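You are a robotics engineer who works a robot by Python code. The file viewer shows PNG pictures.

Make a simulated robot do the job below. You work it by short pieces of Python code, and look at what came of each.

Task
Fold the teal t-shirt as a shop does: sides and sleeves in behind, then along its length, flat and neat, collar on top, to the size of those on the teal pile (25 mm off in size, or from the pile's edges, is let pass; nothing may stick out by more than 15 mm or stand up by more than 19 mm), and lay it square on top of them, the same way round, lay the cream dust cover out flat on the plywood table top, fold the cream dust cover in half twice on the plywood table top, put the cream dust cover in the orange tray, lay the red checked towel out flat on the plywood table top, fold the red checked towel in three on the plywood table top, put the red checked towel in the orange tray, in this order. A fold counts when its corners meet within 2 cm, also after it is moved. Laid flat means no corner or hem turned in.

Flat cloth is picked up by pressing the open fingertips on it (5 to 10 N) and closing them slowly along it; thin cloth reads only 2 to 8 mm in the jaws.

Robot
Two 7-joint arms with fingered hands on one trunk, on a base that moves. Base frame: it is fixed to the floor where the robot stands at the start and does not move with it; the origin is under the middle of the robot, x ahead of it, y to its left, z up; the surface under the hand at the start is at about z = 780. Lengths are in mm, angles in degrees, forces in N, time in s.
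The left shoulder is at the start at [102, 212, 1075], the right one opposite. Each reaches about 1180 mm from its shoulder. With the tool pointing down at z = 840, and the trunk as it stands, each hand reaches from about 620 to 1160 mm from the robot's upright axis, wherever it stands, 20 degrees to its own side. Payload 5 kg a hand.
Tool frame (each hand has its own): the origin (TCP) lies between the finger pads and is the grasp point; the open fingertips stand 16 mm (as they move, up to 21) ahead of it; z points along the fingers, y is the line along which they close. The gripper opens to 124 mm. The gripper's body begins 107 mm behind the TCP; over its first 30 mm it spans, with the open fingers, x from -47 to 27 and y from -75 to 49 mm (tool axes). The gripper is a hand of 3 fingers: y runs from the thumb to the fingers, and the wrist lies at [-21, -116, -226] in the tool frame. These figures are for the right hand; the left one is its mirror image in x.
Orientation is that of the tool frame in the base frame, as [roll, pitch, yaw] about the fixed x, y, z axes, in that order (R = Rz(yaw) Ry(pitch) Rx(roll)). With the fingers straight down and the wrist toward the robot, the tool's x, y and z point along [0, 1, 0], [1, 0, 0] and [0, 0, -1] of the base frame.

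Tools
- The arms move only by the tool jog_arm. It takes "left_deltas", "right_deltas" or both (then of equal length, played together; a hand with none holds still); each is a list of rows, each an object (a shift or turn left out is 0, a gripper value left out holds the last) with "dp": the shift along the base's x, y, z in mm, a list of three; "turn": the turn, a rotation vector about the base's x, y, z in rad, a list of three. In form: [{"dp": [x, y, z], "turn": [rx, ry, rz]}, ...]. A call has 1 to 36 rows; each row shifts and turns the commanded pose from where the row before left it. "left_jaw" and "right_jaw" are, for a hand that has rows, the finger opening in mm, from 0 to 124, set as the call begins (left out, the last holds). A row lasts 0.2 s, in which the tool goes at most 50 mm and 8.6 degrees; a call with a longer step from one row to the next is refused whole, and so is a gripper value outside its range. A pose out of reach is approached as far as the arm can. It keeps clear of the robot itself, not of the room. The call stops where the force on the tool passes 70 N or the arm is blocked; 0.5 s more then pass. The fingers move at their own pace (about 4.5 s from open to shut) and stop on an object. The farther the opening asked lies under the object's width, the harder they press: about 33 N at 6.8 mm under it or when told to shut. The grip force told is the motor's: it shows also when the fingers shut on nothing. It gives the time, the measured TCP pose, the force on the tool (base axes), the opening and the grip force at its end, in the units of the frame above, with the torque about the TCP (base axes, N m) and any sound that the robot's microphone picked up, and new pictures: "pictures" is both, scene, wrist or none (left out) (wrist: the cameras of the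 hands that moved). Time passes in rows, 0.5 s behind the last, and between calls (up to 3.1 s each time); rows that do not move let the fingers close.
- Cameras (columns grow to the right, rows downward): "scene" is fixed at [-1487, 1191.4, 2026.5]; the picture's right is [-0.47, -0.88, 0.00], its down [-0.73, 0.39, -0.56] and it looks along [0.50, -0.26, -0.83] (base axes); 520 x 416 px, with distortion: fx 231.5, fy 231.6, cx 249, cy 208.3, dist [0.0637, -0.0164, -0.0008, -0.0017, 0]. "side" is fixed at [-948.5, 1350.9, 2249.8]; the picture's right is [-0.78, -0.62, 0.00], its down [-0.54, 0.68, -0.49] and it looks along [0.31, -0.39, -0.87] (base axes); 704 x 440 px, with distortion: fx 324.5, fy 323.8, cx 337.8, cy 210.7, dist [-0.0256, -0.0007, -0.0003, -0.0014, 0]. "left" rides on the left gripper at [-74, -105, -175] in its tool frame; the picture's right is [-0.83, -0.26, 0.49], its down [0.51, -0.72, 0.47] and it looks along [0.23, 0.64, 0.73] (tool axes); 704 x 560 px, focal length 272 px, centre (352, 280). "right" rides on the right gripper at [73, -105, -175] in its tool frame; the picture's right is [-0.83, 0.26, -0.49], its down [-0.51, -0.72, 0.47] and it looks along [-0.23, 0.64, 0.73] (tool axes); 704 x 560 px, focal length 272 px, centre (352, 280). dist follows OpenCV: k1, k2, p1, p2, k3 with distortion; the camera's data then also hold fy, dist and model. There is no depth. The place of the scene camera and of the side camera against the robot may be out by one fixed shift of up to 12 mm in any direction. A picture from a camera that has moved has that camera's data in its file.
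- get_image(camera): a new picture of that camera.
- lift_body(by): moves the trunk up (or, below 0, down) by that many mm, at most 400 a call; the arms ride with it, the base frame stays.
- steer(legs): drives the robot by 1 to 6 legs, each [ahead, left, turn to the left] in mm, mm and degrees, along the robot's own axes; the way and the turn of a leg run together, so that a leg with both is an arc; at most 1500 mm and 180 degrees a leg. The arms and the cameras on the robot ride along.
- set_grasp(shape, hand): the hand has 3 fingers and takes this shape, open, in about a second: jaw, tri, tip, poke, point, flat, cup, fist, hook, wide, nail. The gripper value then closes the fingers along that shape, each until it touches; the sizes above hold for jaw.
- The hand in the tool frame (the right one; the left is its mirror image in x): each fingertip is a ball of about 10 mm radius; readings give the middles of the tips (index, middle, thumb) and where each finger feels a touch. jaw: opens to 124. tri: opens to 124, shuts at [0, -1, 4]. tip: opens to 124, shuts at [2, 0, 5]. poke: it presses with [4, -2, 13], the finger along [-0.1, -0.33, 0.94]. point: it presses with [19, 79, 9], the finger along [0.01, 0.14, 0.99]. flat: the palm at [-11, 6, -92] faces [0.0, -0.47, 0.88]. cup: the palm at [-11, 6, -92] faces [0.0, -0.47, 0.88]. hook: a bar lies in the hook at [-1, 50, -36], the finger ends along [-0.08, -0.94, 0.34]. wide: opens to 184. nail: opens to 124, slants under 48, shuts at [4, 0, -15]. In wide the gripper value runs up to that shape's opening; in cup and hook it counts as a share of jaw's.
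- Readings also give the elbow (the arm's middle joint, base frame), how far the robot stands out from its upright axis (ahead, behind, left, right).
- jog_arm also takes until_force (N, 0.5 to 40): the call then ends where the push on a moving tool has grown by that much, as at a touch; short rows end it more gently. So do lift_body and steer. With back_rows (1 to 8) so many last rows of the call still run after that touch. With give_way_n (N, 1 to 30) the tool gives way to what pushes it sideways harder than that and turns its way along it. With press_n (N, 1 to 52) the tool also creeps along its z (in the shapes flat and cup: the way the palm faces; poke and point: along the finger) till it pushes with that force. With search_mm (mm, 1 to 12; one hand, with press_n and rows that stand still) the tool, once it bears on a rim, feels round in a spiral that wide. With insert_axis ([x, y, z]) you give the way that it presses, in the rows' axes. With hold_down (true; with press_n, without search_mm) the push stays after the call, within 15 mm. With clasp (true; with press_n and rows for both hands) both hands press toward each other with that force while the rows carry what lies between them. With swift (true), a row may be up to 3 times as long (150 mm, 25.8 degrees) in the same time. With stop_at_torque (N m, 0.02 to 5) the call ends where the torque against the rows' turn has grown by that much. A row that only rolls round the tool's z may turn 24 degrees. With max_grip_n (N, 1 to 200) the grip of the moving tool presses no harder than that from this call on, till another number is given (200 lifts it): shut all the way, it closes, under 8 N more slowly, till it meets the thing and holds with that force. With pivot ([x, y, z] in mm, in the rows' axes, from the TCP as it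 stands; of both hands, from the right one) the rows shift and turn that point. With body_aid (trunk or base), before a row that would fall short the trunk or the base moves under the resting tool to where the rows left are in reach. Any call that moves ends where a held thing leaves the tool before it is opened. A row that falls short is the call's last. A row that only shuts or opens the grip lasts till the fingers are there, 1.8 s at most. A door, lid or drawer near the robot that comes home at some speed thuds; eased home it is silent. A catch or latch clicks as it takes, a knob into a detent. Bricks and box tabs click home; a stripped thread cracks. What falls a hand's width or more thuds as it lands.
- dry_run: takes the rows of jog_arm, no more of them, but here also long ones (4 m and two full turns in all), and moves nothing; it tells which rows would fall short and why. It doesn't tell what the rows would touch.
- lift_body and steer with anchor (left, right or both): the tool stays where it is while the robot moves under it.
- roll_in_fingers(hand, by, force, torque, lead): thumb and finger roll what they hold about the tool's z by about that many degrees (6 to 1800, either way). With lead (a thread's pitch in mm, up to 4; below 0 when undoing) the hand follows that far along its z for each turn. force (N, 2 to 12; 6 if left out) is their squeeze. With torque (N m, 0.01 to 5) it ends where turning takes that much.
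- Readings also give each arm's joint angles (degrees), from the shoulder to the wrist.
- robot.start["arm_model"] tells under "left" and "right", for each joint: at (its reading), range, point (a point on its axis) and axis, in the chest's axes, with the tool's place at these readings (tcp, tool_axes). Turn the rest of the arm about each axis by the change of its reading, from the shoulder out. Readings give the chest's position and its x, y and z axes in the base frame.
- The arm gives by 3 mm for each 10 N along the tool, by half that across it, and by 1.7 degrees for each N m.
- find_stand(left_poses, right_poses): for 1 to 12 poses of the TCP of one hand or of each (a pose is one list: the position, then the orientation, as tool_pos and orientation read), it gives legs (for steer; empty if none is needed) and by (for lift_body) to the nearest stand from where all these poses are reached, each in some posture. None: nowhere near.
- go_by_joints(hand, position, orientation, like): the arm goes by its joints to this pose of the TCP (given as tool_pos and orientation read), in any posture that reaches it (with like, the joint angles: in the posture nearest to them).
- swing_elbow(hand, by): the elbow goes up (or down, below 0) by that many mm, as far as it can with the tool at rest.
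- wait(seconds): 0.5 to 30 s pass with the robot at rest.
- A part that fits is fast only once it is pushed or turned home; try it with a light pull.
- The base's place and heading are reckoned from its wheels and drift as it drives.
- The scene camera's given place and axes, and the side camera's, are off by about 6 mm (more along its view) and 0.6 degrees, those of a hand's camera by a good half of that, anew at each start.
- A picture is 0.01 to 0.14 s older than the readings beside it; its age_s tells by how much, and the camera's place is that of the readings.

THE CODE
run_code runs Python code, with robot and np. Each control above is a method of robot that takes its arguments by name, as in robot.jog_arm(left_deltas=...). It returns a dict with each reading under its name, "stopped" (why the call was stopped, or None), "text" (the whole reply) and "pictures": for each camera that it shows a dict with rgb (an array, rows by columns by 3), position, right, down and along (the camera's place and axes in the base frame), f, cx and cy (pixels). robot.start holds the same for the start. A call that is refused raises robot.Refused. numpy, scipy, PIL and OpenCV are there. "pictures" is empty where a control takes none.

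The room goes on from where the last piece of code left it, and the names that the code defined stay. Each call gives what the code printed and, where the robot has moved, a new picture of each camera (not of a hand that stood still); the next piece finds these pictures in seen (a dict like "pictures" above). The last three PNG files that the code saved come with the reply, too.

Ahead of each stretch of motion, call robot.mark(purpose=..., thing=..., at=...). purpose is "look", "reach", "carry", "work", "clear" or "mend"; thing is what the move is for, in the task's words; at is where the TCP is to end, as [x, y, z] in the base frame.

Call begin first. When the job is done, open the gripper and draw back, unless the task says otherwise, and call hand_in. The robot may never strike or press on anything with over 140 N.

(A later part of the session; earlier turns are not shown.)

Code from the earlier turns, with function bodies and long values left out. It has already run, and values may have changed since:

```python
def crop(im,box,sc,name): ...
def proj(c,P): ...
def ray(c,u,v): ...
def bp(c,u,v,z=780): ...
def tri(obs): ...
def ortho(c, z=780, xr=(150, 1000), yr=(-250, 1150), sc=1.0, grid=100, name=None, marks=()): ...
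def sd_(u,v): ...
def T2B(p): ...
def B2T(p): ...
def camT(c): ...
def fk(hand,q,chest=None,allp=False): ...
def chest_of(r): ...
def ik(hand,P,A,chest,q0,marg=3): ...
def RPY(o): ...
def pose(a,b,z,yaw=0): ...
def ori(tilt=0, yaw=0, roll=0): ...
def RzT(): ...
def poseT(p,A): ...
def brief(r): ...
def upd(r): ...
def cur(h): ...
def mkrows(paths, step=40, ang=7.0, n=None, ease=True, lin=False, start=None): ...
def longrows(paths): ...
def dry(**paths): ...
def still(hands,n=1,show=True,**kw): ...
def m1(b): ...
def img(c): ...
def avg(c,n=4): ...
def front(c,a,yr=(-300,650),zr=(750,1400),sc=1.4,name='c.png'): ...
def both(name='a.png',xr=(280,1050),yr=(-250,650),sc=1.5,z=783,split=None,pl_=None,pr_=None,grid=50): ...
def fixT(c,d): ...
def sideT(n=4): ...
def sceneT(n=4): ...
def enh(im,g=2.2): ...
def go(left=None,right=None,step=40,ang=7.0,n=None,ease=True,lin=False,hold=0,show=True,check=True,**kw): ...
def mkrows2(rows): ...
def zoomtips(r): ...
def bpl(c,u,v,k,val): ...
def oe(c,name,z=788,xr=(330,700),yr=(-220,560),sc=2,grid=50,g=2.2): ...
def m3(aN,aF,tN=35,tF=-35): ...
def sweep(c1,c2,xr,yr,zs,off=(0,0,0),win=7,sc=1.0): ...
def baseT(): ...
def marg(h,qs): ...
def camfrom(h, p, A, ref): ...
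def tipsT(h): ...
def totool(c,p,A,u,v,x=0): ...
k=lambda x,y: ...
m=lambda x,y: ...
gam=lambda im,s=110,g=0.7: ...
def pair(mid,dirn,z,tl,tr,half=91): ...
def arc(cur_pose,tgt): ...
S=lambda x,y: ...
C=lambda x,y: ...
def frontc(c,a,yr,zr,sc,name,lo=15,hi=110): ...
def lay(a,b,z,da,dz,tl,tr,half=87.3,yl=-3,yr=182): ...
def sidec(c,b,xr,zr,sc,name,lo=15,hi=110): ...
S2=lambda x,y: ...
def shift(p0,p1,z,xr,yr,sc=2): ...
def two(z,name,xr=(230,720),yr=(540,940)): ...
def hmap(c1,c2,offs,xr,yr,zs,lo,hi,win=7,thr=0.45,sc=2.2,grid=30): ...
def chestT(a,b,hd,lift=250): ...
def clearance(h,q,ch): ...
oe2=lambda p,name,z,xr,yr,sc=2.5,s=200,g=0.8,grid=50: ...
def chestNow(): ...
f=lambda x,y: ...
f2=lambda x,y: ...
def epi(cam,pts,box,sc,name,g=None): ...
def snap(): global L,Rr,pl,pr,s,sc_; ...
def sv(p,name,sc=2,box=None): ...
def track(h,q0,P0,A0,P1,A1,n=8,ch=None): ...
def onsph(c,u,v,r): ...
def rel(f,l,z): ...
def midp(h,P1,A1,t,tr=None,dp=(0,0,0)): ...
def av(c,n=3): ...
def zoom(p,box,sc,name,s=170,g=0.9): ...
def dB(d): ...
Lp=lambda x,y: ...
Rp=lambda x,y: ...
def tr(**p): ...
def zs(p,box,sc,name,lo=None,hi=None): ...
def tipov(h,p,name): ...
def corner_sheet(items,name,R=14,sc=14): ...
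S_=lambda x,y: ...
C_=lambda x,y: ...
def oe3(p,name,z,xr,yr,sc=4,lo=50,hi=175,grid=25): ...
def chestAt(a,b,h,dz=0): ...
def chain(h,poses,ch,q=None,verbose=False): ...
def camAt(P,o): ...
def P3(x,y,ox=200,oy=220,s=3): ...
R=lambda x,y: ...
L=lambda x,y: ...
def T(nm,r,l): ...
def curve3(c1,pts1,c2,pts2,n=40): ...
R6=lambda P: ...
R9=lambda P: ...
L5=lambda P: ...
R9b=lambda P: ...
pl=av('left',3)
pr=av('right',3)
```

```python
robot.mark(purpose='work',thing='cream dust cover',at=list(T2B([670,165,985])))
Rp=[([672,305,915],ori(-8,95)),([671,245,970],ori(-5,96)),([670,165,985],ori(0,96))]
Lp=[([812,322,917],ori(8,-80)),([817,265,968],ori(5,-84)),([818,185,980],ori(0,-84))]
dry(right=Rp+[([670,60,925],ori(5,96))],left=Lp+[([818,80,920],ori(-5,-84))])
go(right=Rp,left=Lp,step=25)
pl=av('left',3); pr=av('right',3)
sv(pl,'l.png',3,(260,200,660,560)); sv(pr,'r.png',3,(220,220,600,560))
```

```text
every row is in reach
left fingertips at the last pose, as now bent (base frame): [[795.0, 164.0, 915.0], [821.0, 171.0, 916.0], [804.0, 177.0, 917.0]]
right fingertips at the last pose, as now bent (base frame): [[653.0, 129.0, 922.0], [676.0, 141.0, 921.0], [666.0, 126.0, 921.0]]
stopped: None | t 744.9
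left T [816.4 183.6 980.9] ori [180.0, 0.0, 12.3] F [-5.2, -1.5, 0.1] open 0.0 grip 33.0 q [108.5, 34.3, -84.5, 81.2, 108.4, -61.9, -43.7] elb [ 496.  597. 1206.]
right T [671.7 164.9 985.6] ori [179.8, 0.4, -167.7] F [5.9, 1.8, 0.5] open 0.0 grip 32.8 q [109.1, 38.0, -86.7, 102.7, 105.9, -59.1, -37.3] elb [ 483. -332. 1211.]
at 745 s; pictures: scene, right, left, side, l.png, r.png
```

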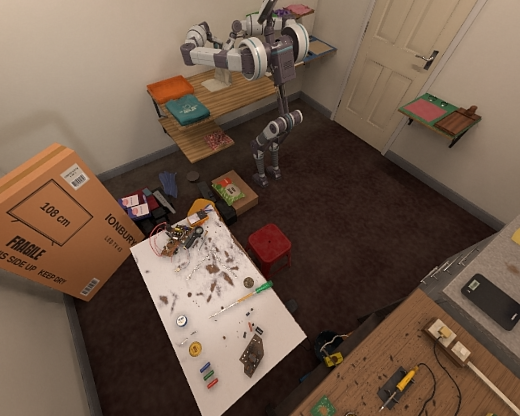

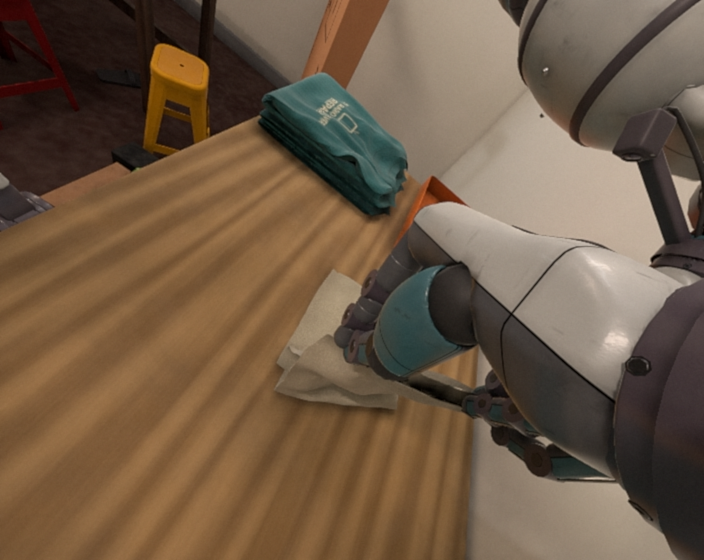

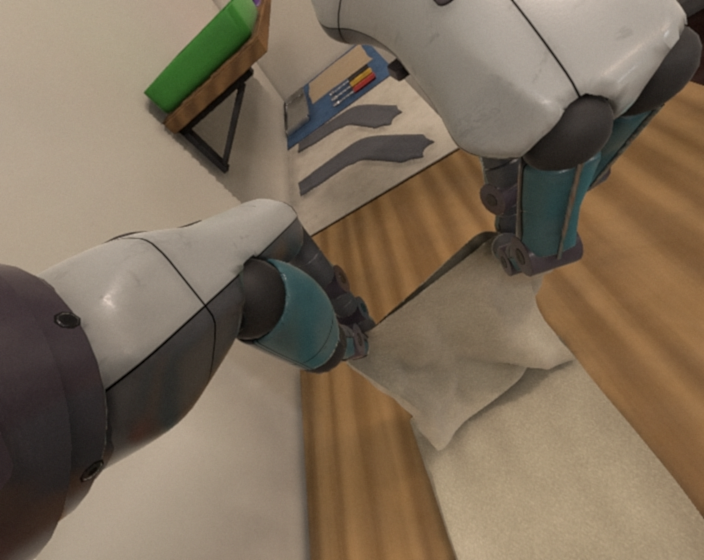

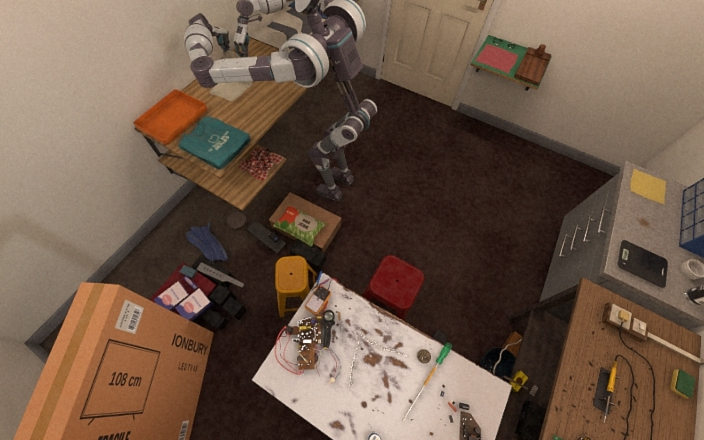

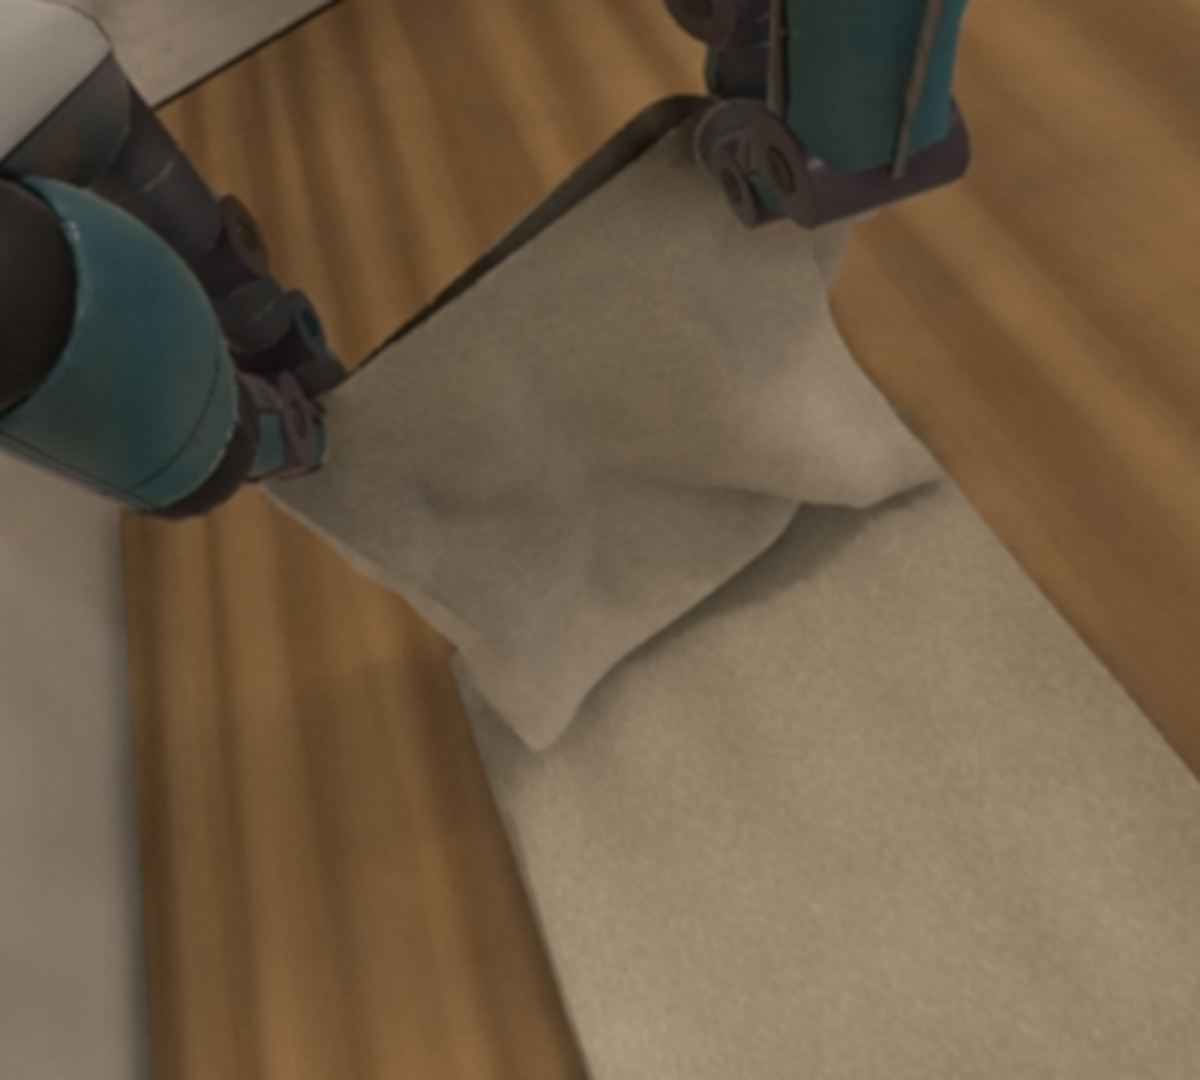

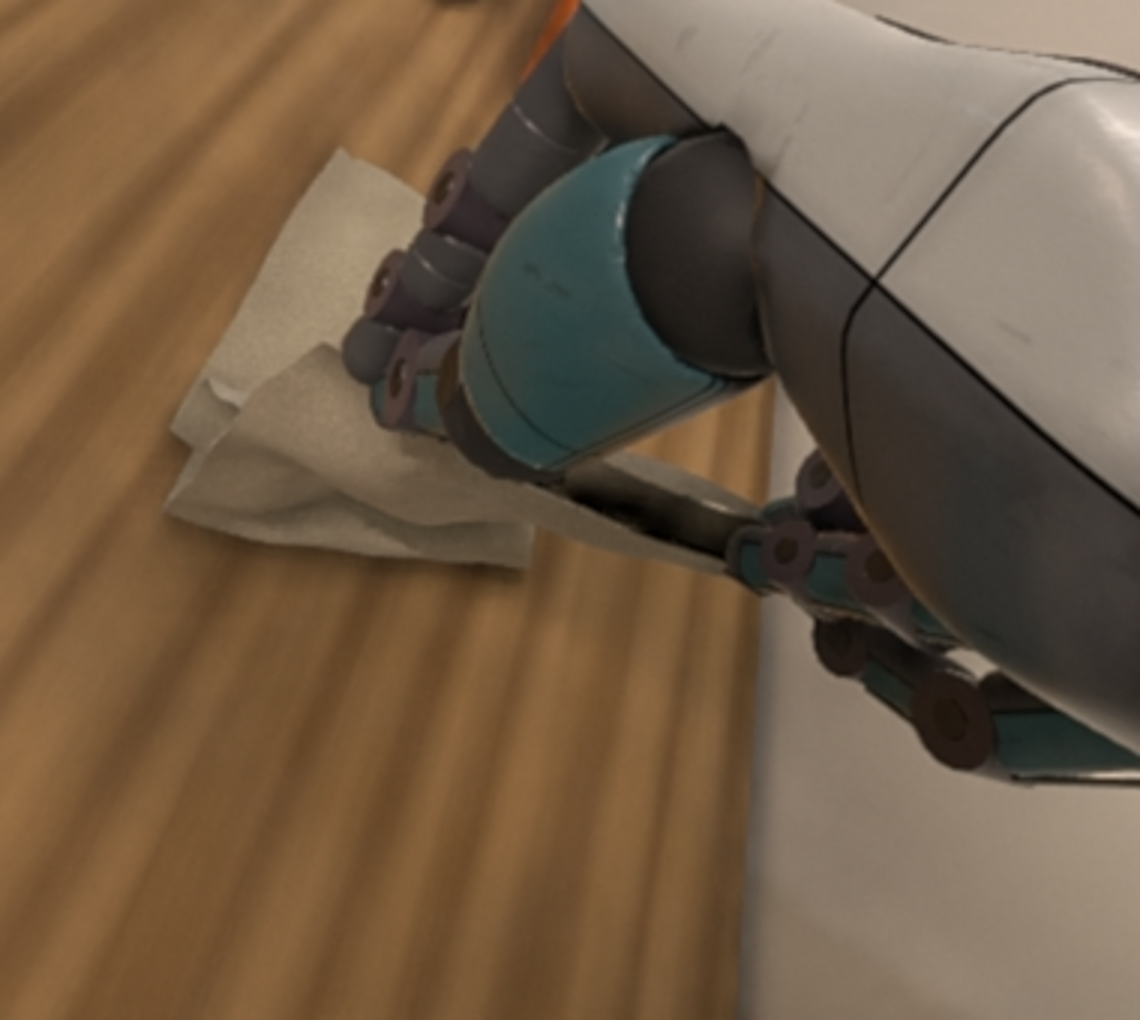

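```python
go(right=[([673,165,985],ori(0,96))],left=[([812,184,981],ori(0,-84))],n=2)
pl=av('left',4); pr=av('right',4)
cr=camT(pr); cl=camT(pl)
oe3(pr,'o1.png',786,(600,900),(100,430),sc=3,lo=50,hi=175)
oe3(pl,'o2.png',786,(600,900),(100,430),sc=3,lo=40,hi=160)
zs(pr,(260,255,440,425),6,'z.png',60,175)
```

```text
stopped: None | t 746.1
left T [813.4 184.5 980.4] ori [179.9, -0.1, 12.3] F [-1.0, 0.0, 0.0] open 0.0 grip 32.5 q [108.4, 34.6, -84.4, 82.0, 108.2, -61.6, -43.4] elb [ 494.  601. 1206.]
right T [671.6 164.7 984.9] ori [180.0, -0.4, -167.7] F [2.1, 0.6, 0.3] open 0.0 grip 33.0 q [109.0, 37.8, -86.6, 102.1, 106.5, -59.7, -37.5] elb [ 483. -331. 1211.]
at 746 s; pictures: scene, left, side, o1.png, o2.png, z.png
```

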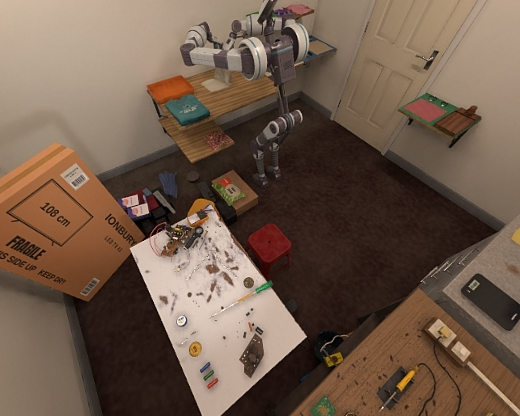

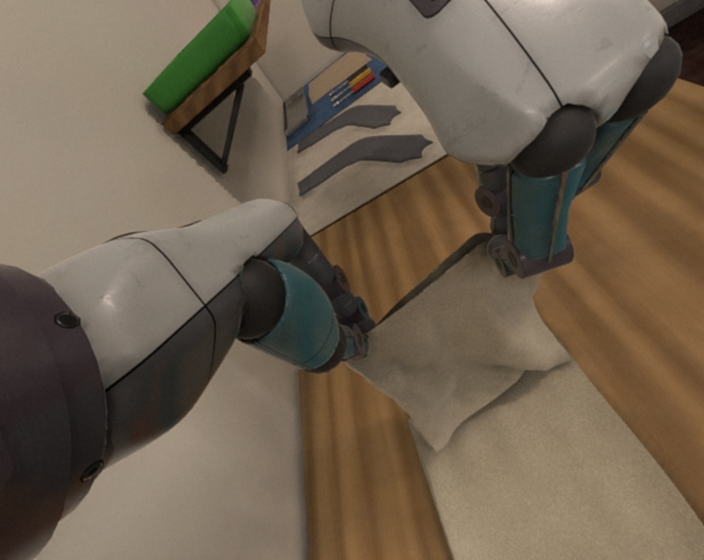

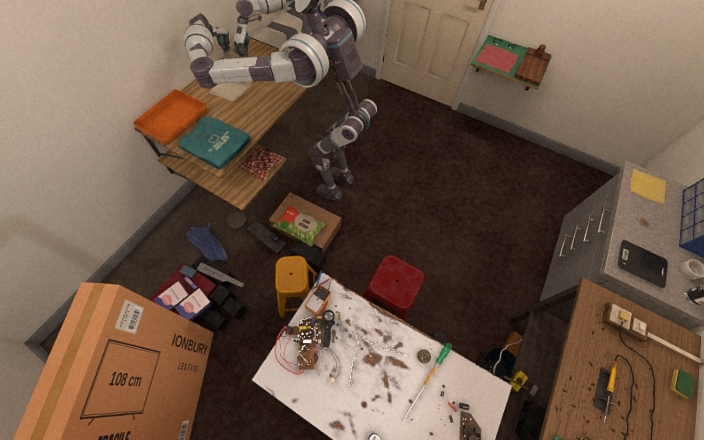

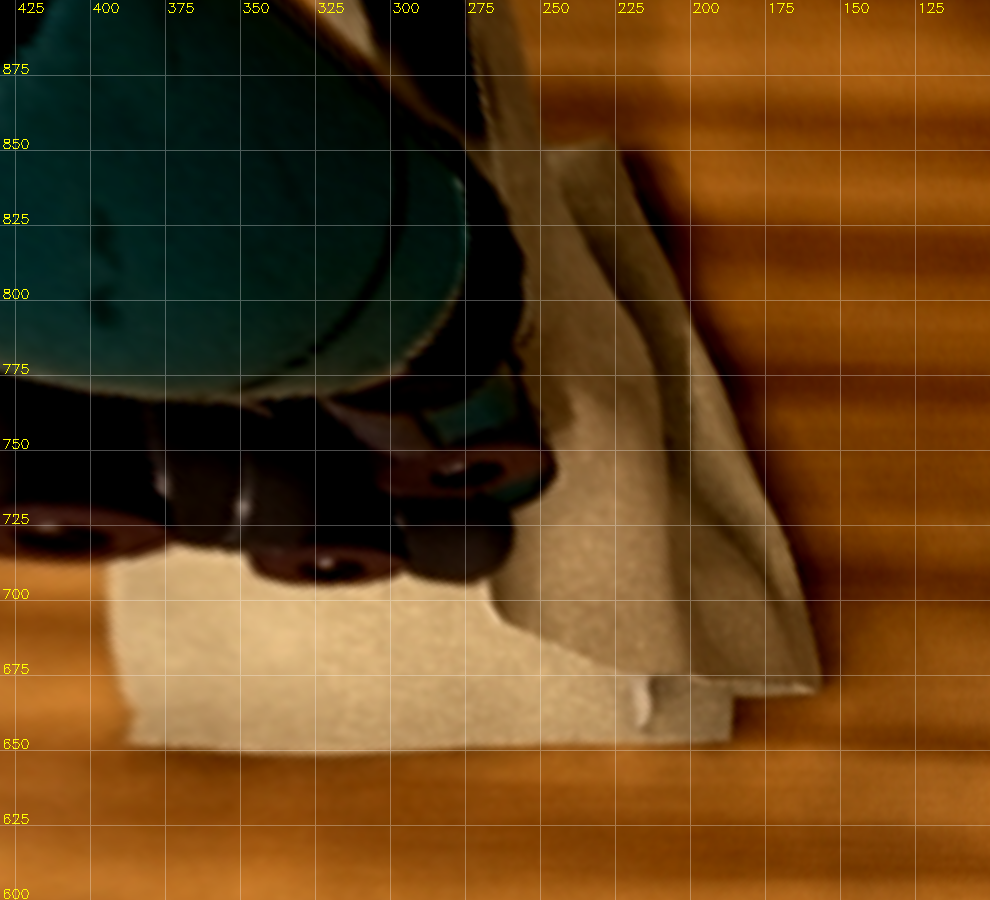

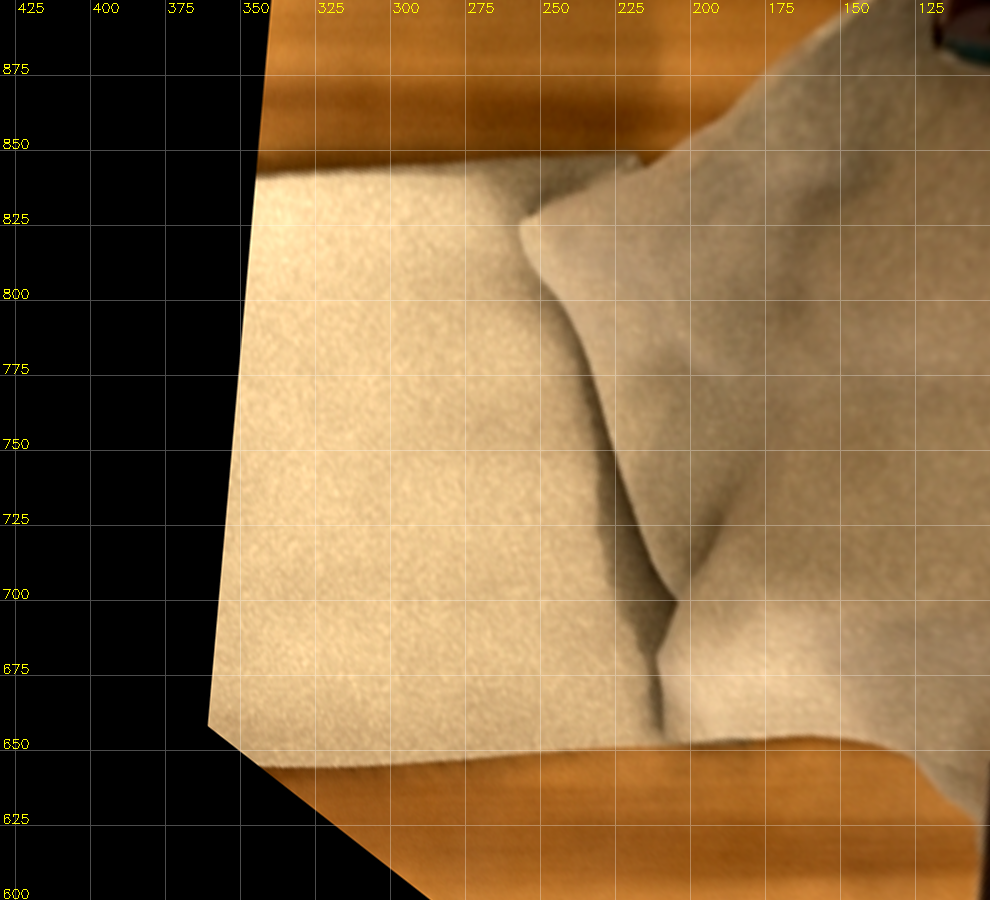

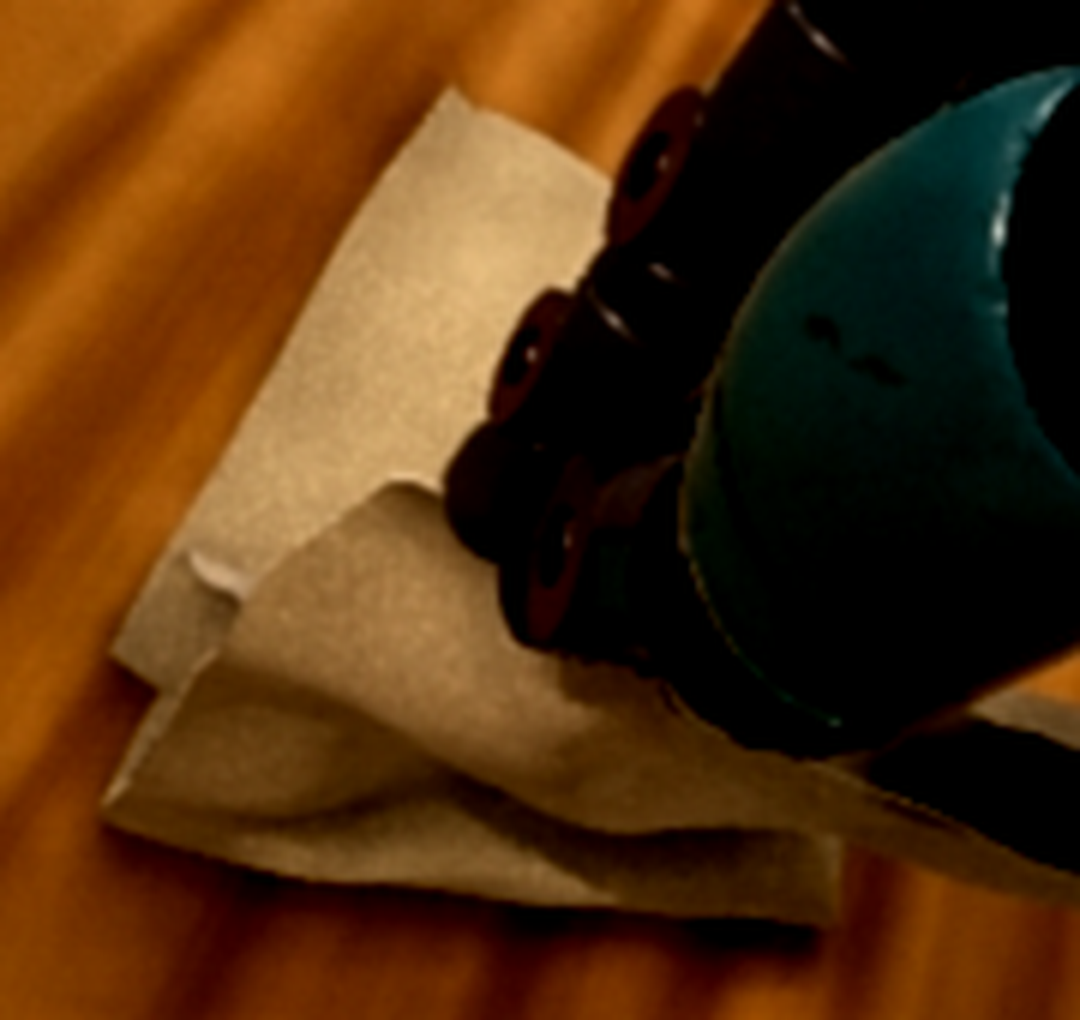

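```python
robot.mark(purpose='work',thing='cream dust cover',at=list(T2B([678,30,945])))
go(right=[([676,95,990],ori(2,96)),([679,30,945],ori(5,96))],left=[([815,118,988],ori(-2,-84)),([817,54,943],ori(-5,-84))],step=22)
pl=av('left',4); pr=av('right',4)
cr=camT(pr); cl=camT(pl)
oe3(pr,'o1.png',786,(600,900),(50,430),sc=3,lo=50,hi=175)
oe3(pl,'o2.png',786,(600,900),(50,430),sc=3,lo=40,hi=160)
```

```text
stopped: None | t 748.5
left T [817.2  54.7 941.8] ori [-175.3, 0.1, 12.5] F [-0.1, 0.5, 0.2] open 0.0 grip 33.0 q [109.5, 20.3, -89.6, 74.6, 102.7, -59.2, -34.9] elb [ 542.  490. 1205.]
right T [679.6  30.  944.7] ori [175.6, 0.1, -167.8] F [1.2, 0.4, 0.3] open 0.0 grip 33.2 q [102.8, 51.3, -84.1, 101.7, 114.1, -60.2, -55.3] elb [ 406. -417. 1186.]
at 749 s; pictures: scene, right, left, side, o1.png, o2.png
```

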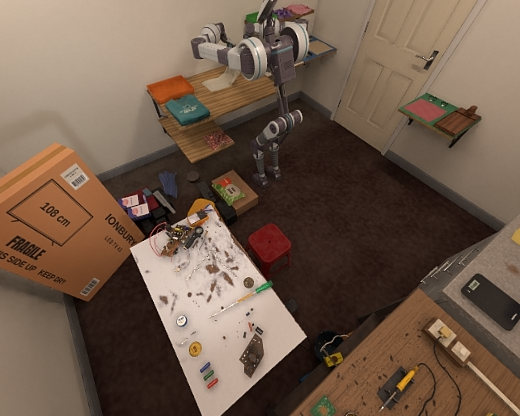

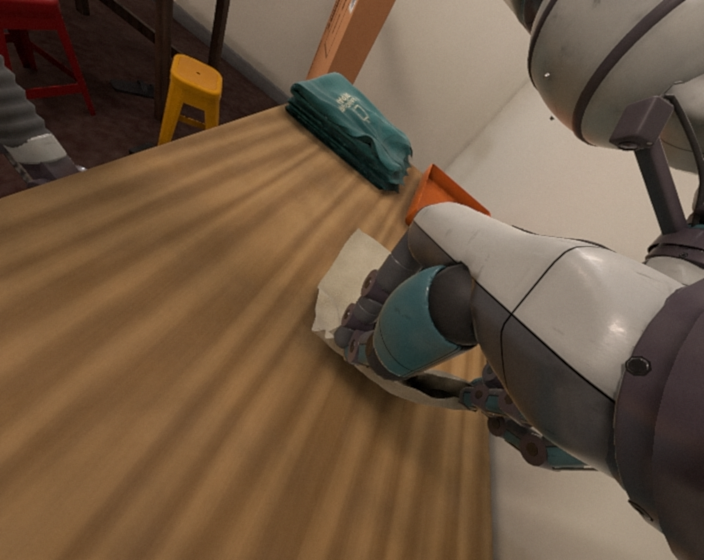

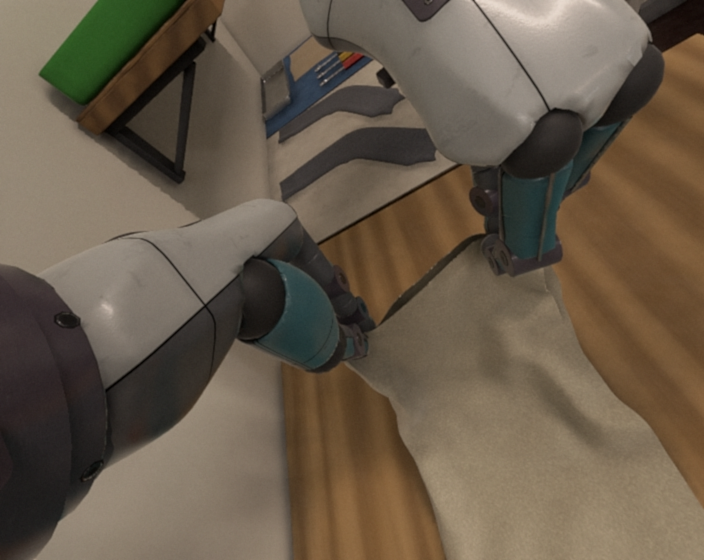

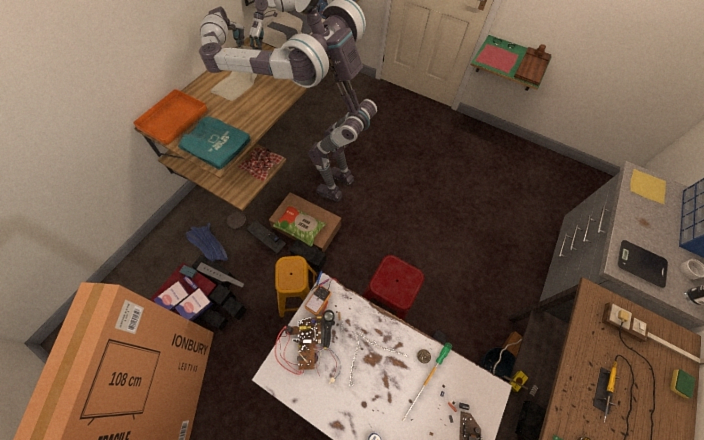

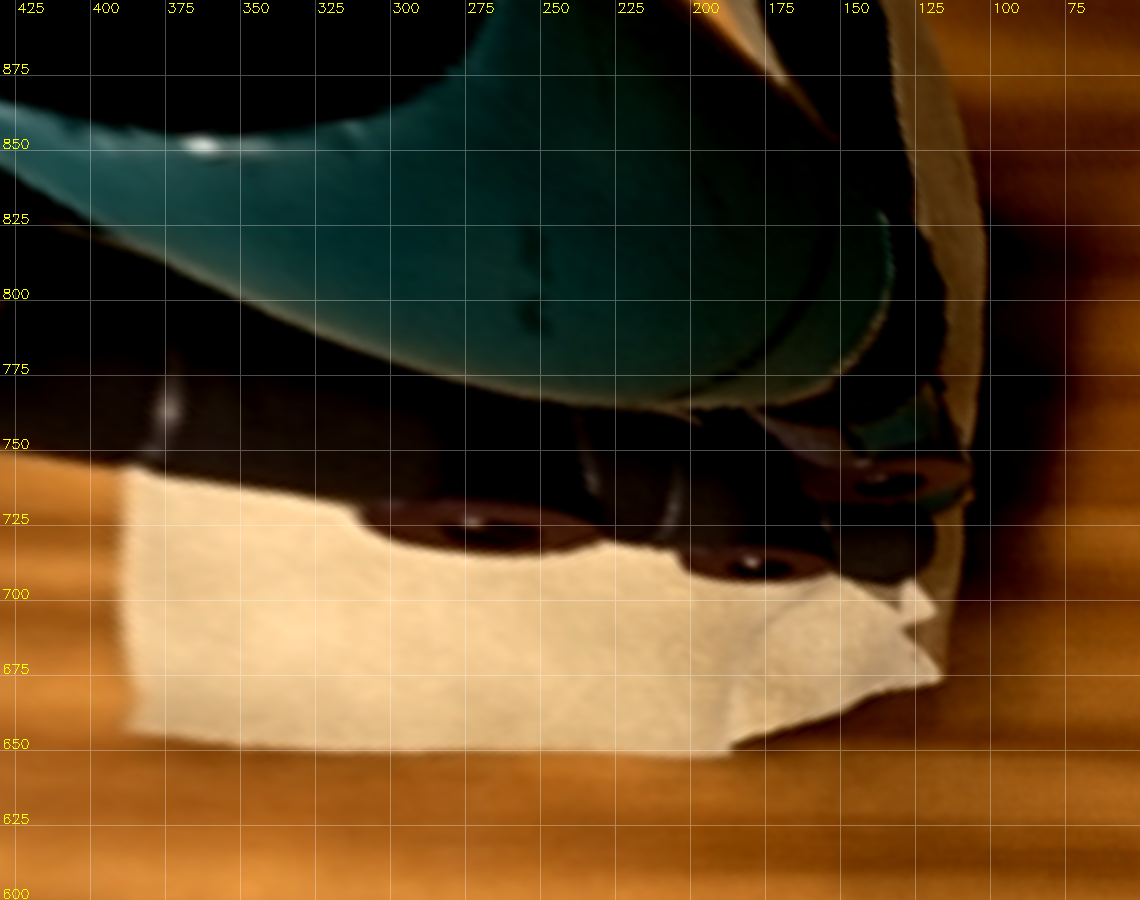

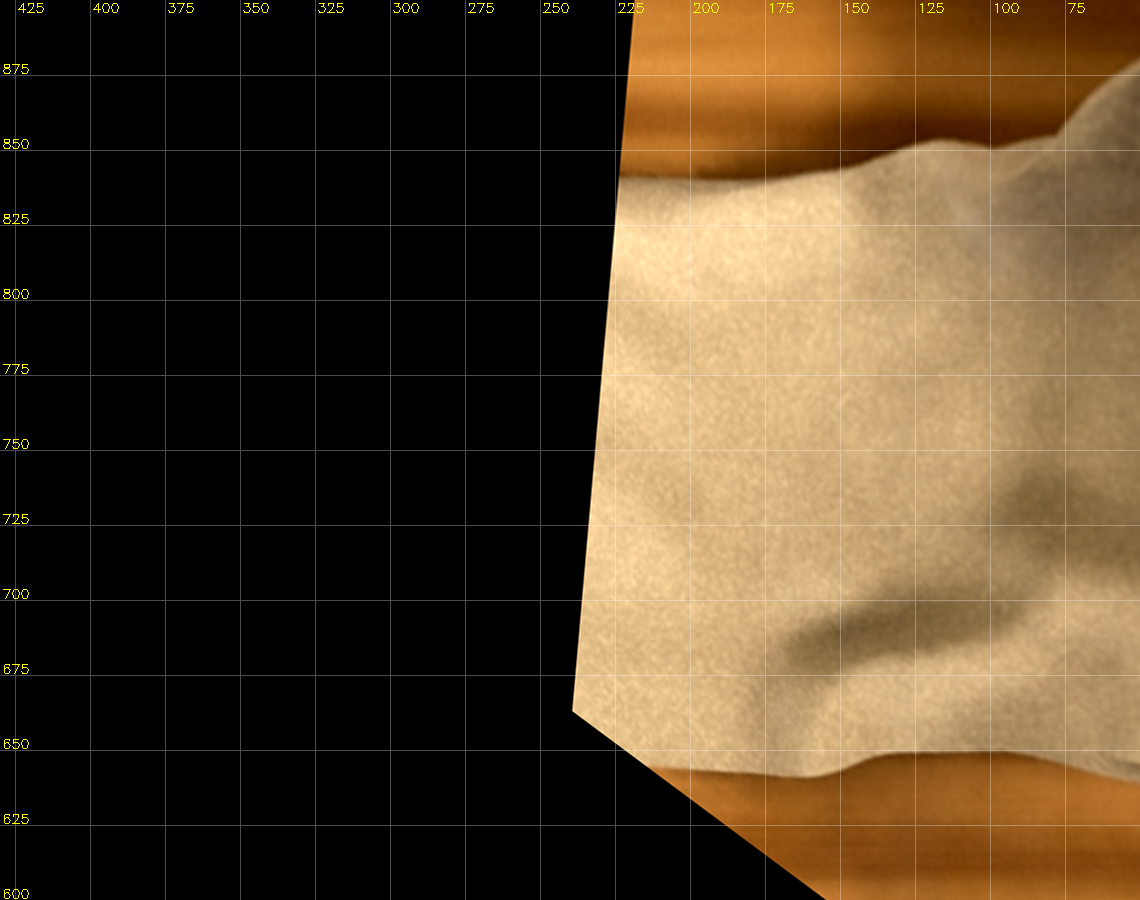

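```python
robot.mark(purpose='work',thing='cream dust cover',at=list(T2B([672,310,848])))
Rp=[([680,14,895],ori(2,96)),([680,50,866],ori(-8,96)),([677,180,858],ori(-22,96)),([673,310,848],ori(-26,96))]
Lp=[([817,38,893],ori(-2,-84)),([817,74,866],ori(8,-84)),([814,204,858],ori(22,-84)),([810,334,848],ori(26,-84))]
go(right=Rp,left=Lp,step=18)
pl=av('left',4); pr=av('right',4)
cr=camT(pr); cl=camT(pl)
oe3(pr,'o1.png',788,(600,900),(100,430),sc=3,lo=50,hi=175)
oe3(pl,'o2.png',786,(600,900),(100,430),sc=3,lo=40,hi=160)
```

```text
stopped: None | t 753.4
left T [809.5 334.5 848.4] ori [154.3, 0.2, 12.2] F [0.4, 0.4, 0.2] open 0.0 grip 33.3 q [82.7, 45.0, -65.5, 71.1, 131.3, -61.6, -83.2] elb [ 394.  673. 1071.]
right T [672.5 311.3 848.1] ori [-154.6, -0.1, -167.7] F [0.2, -1.2, -0.4] open 0.0 grip 33.4 q [108.4, 9.2, -99.0, 84.2, 87.9, -68.3, -20.8] elb [ 558. -107. 1188.]
at 753 s; pictures: scene, right, left, side, o1.png, o2.png
```

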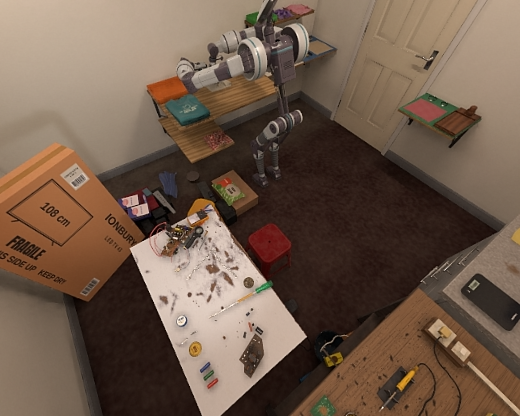

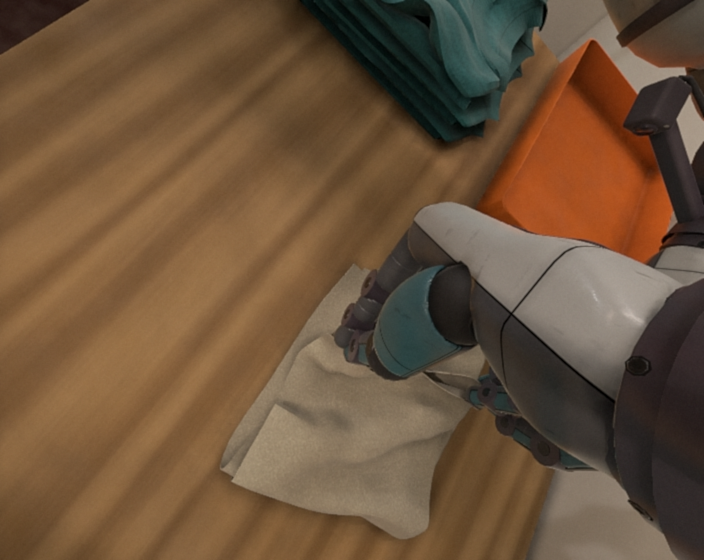

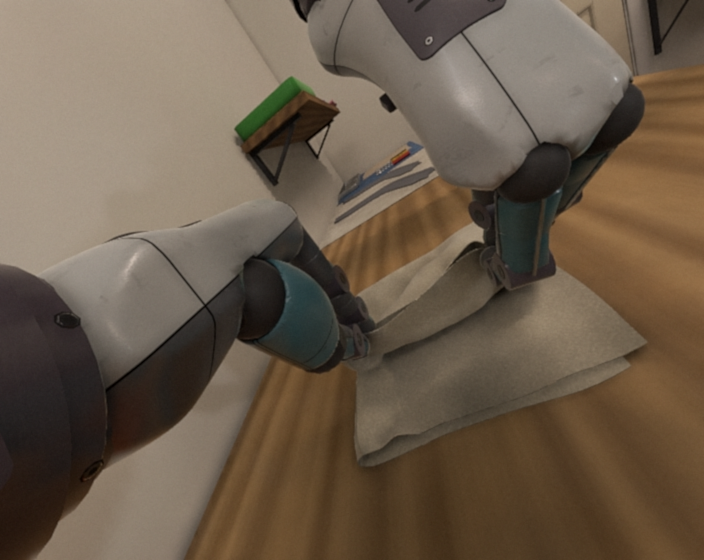

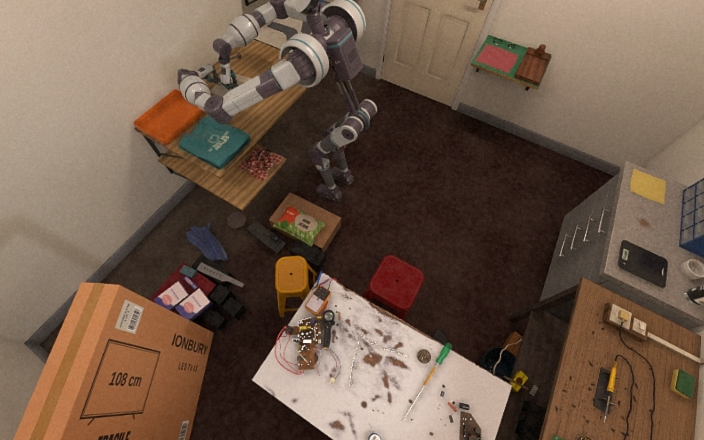

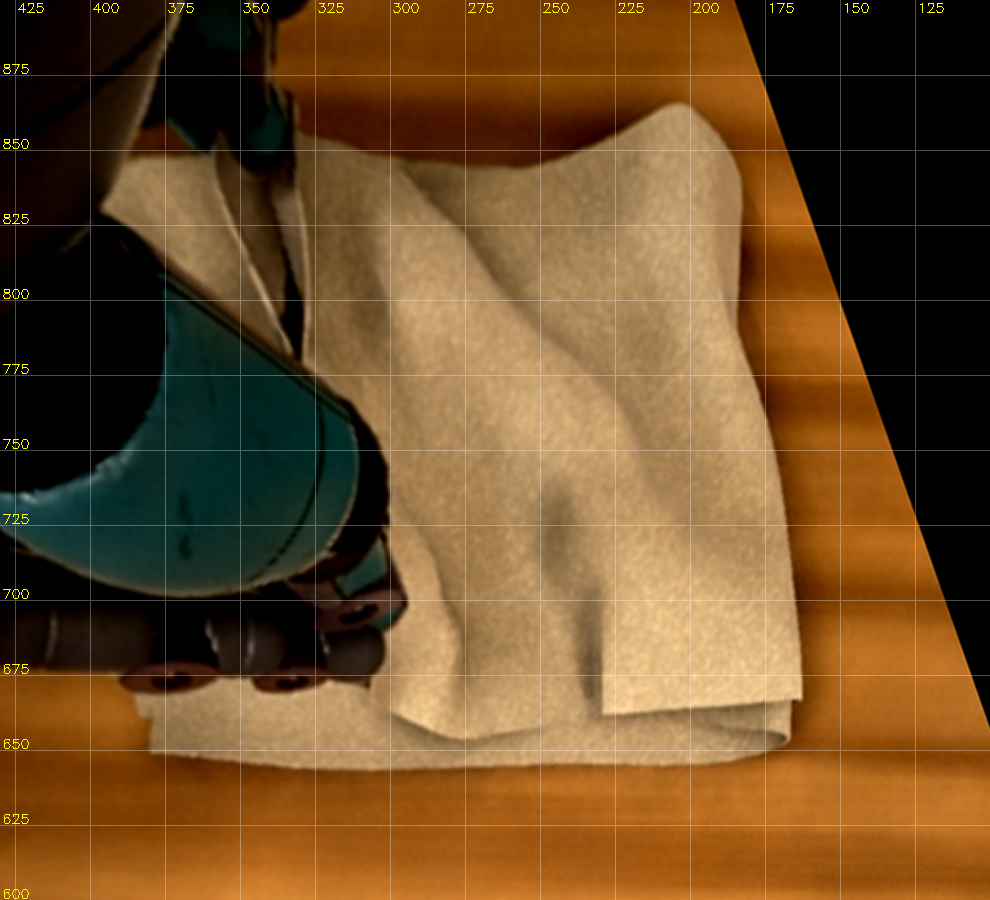

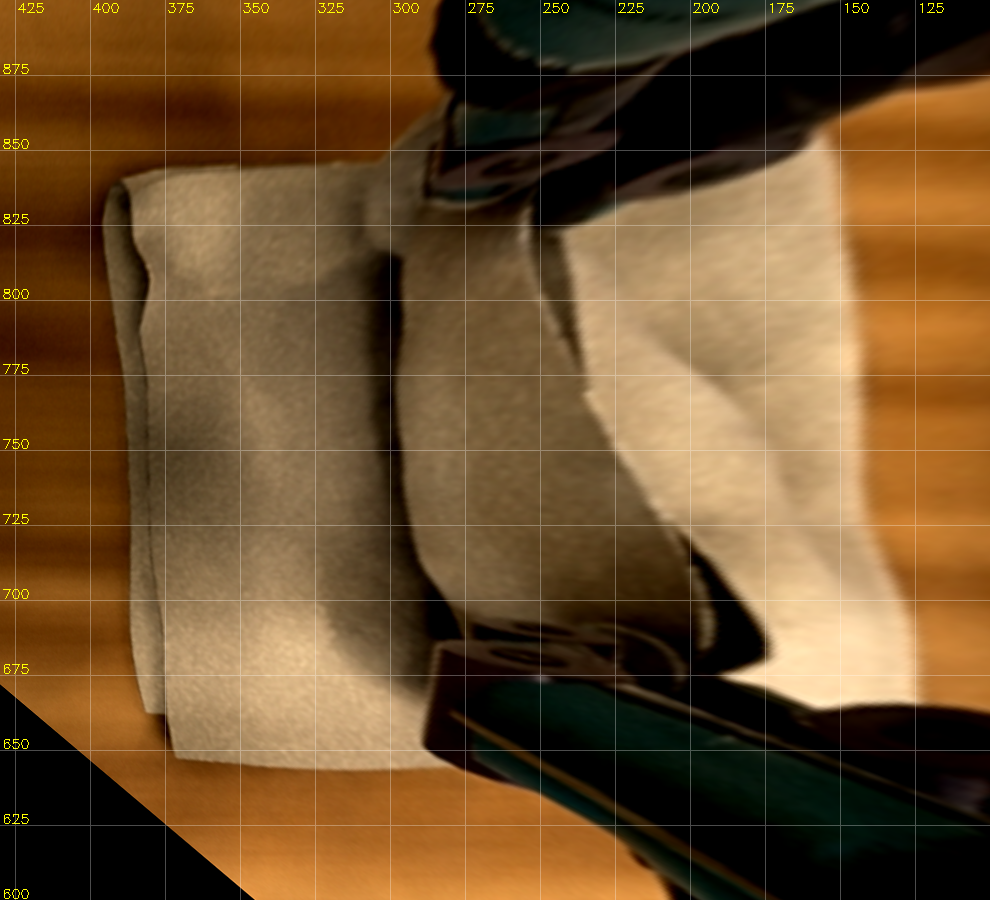

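```python
print(tipsT('left'),tipsT('right'))
zs(pr,(280,290,420,410),8,'z.png',30,170)
zs(pr,(400,340,540,450),8,'z1.png',30,170)
zs(pl,(320,200,580,400),5,'z2.png',30,150)
```

```text
[[800.1 328.7 846.5]
 [826.2 332.7 845.7]
 [809.6 337.  841.3]] [[664.9 306.3 847.3]
 [688.7 315.1 841.6]
 [678.1 303.8 848.4]]
at 753 s; pictures: z.png, z1.png, z2.png
```

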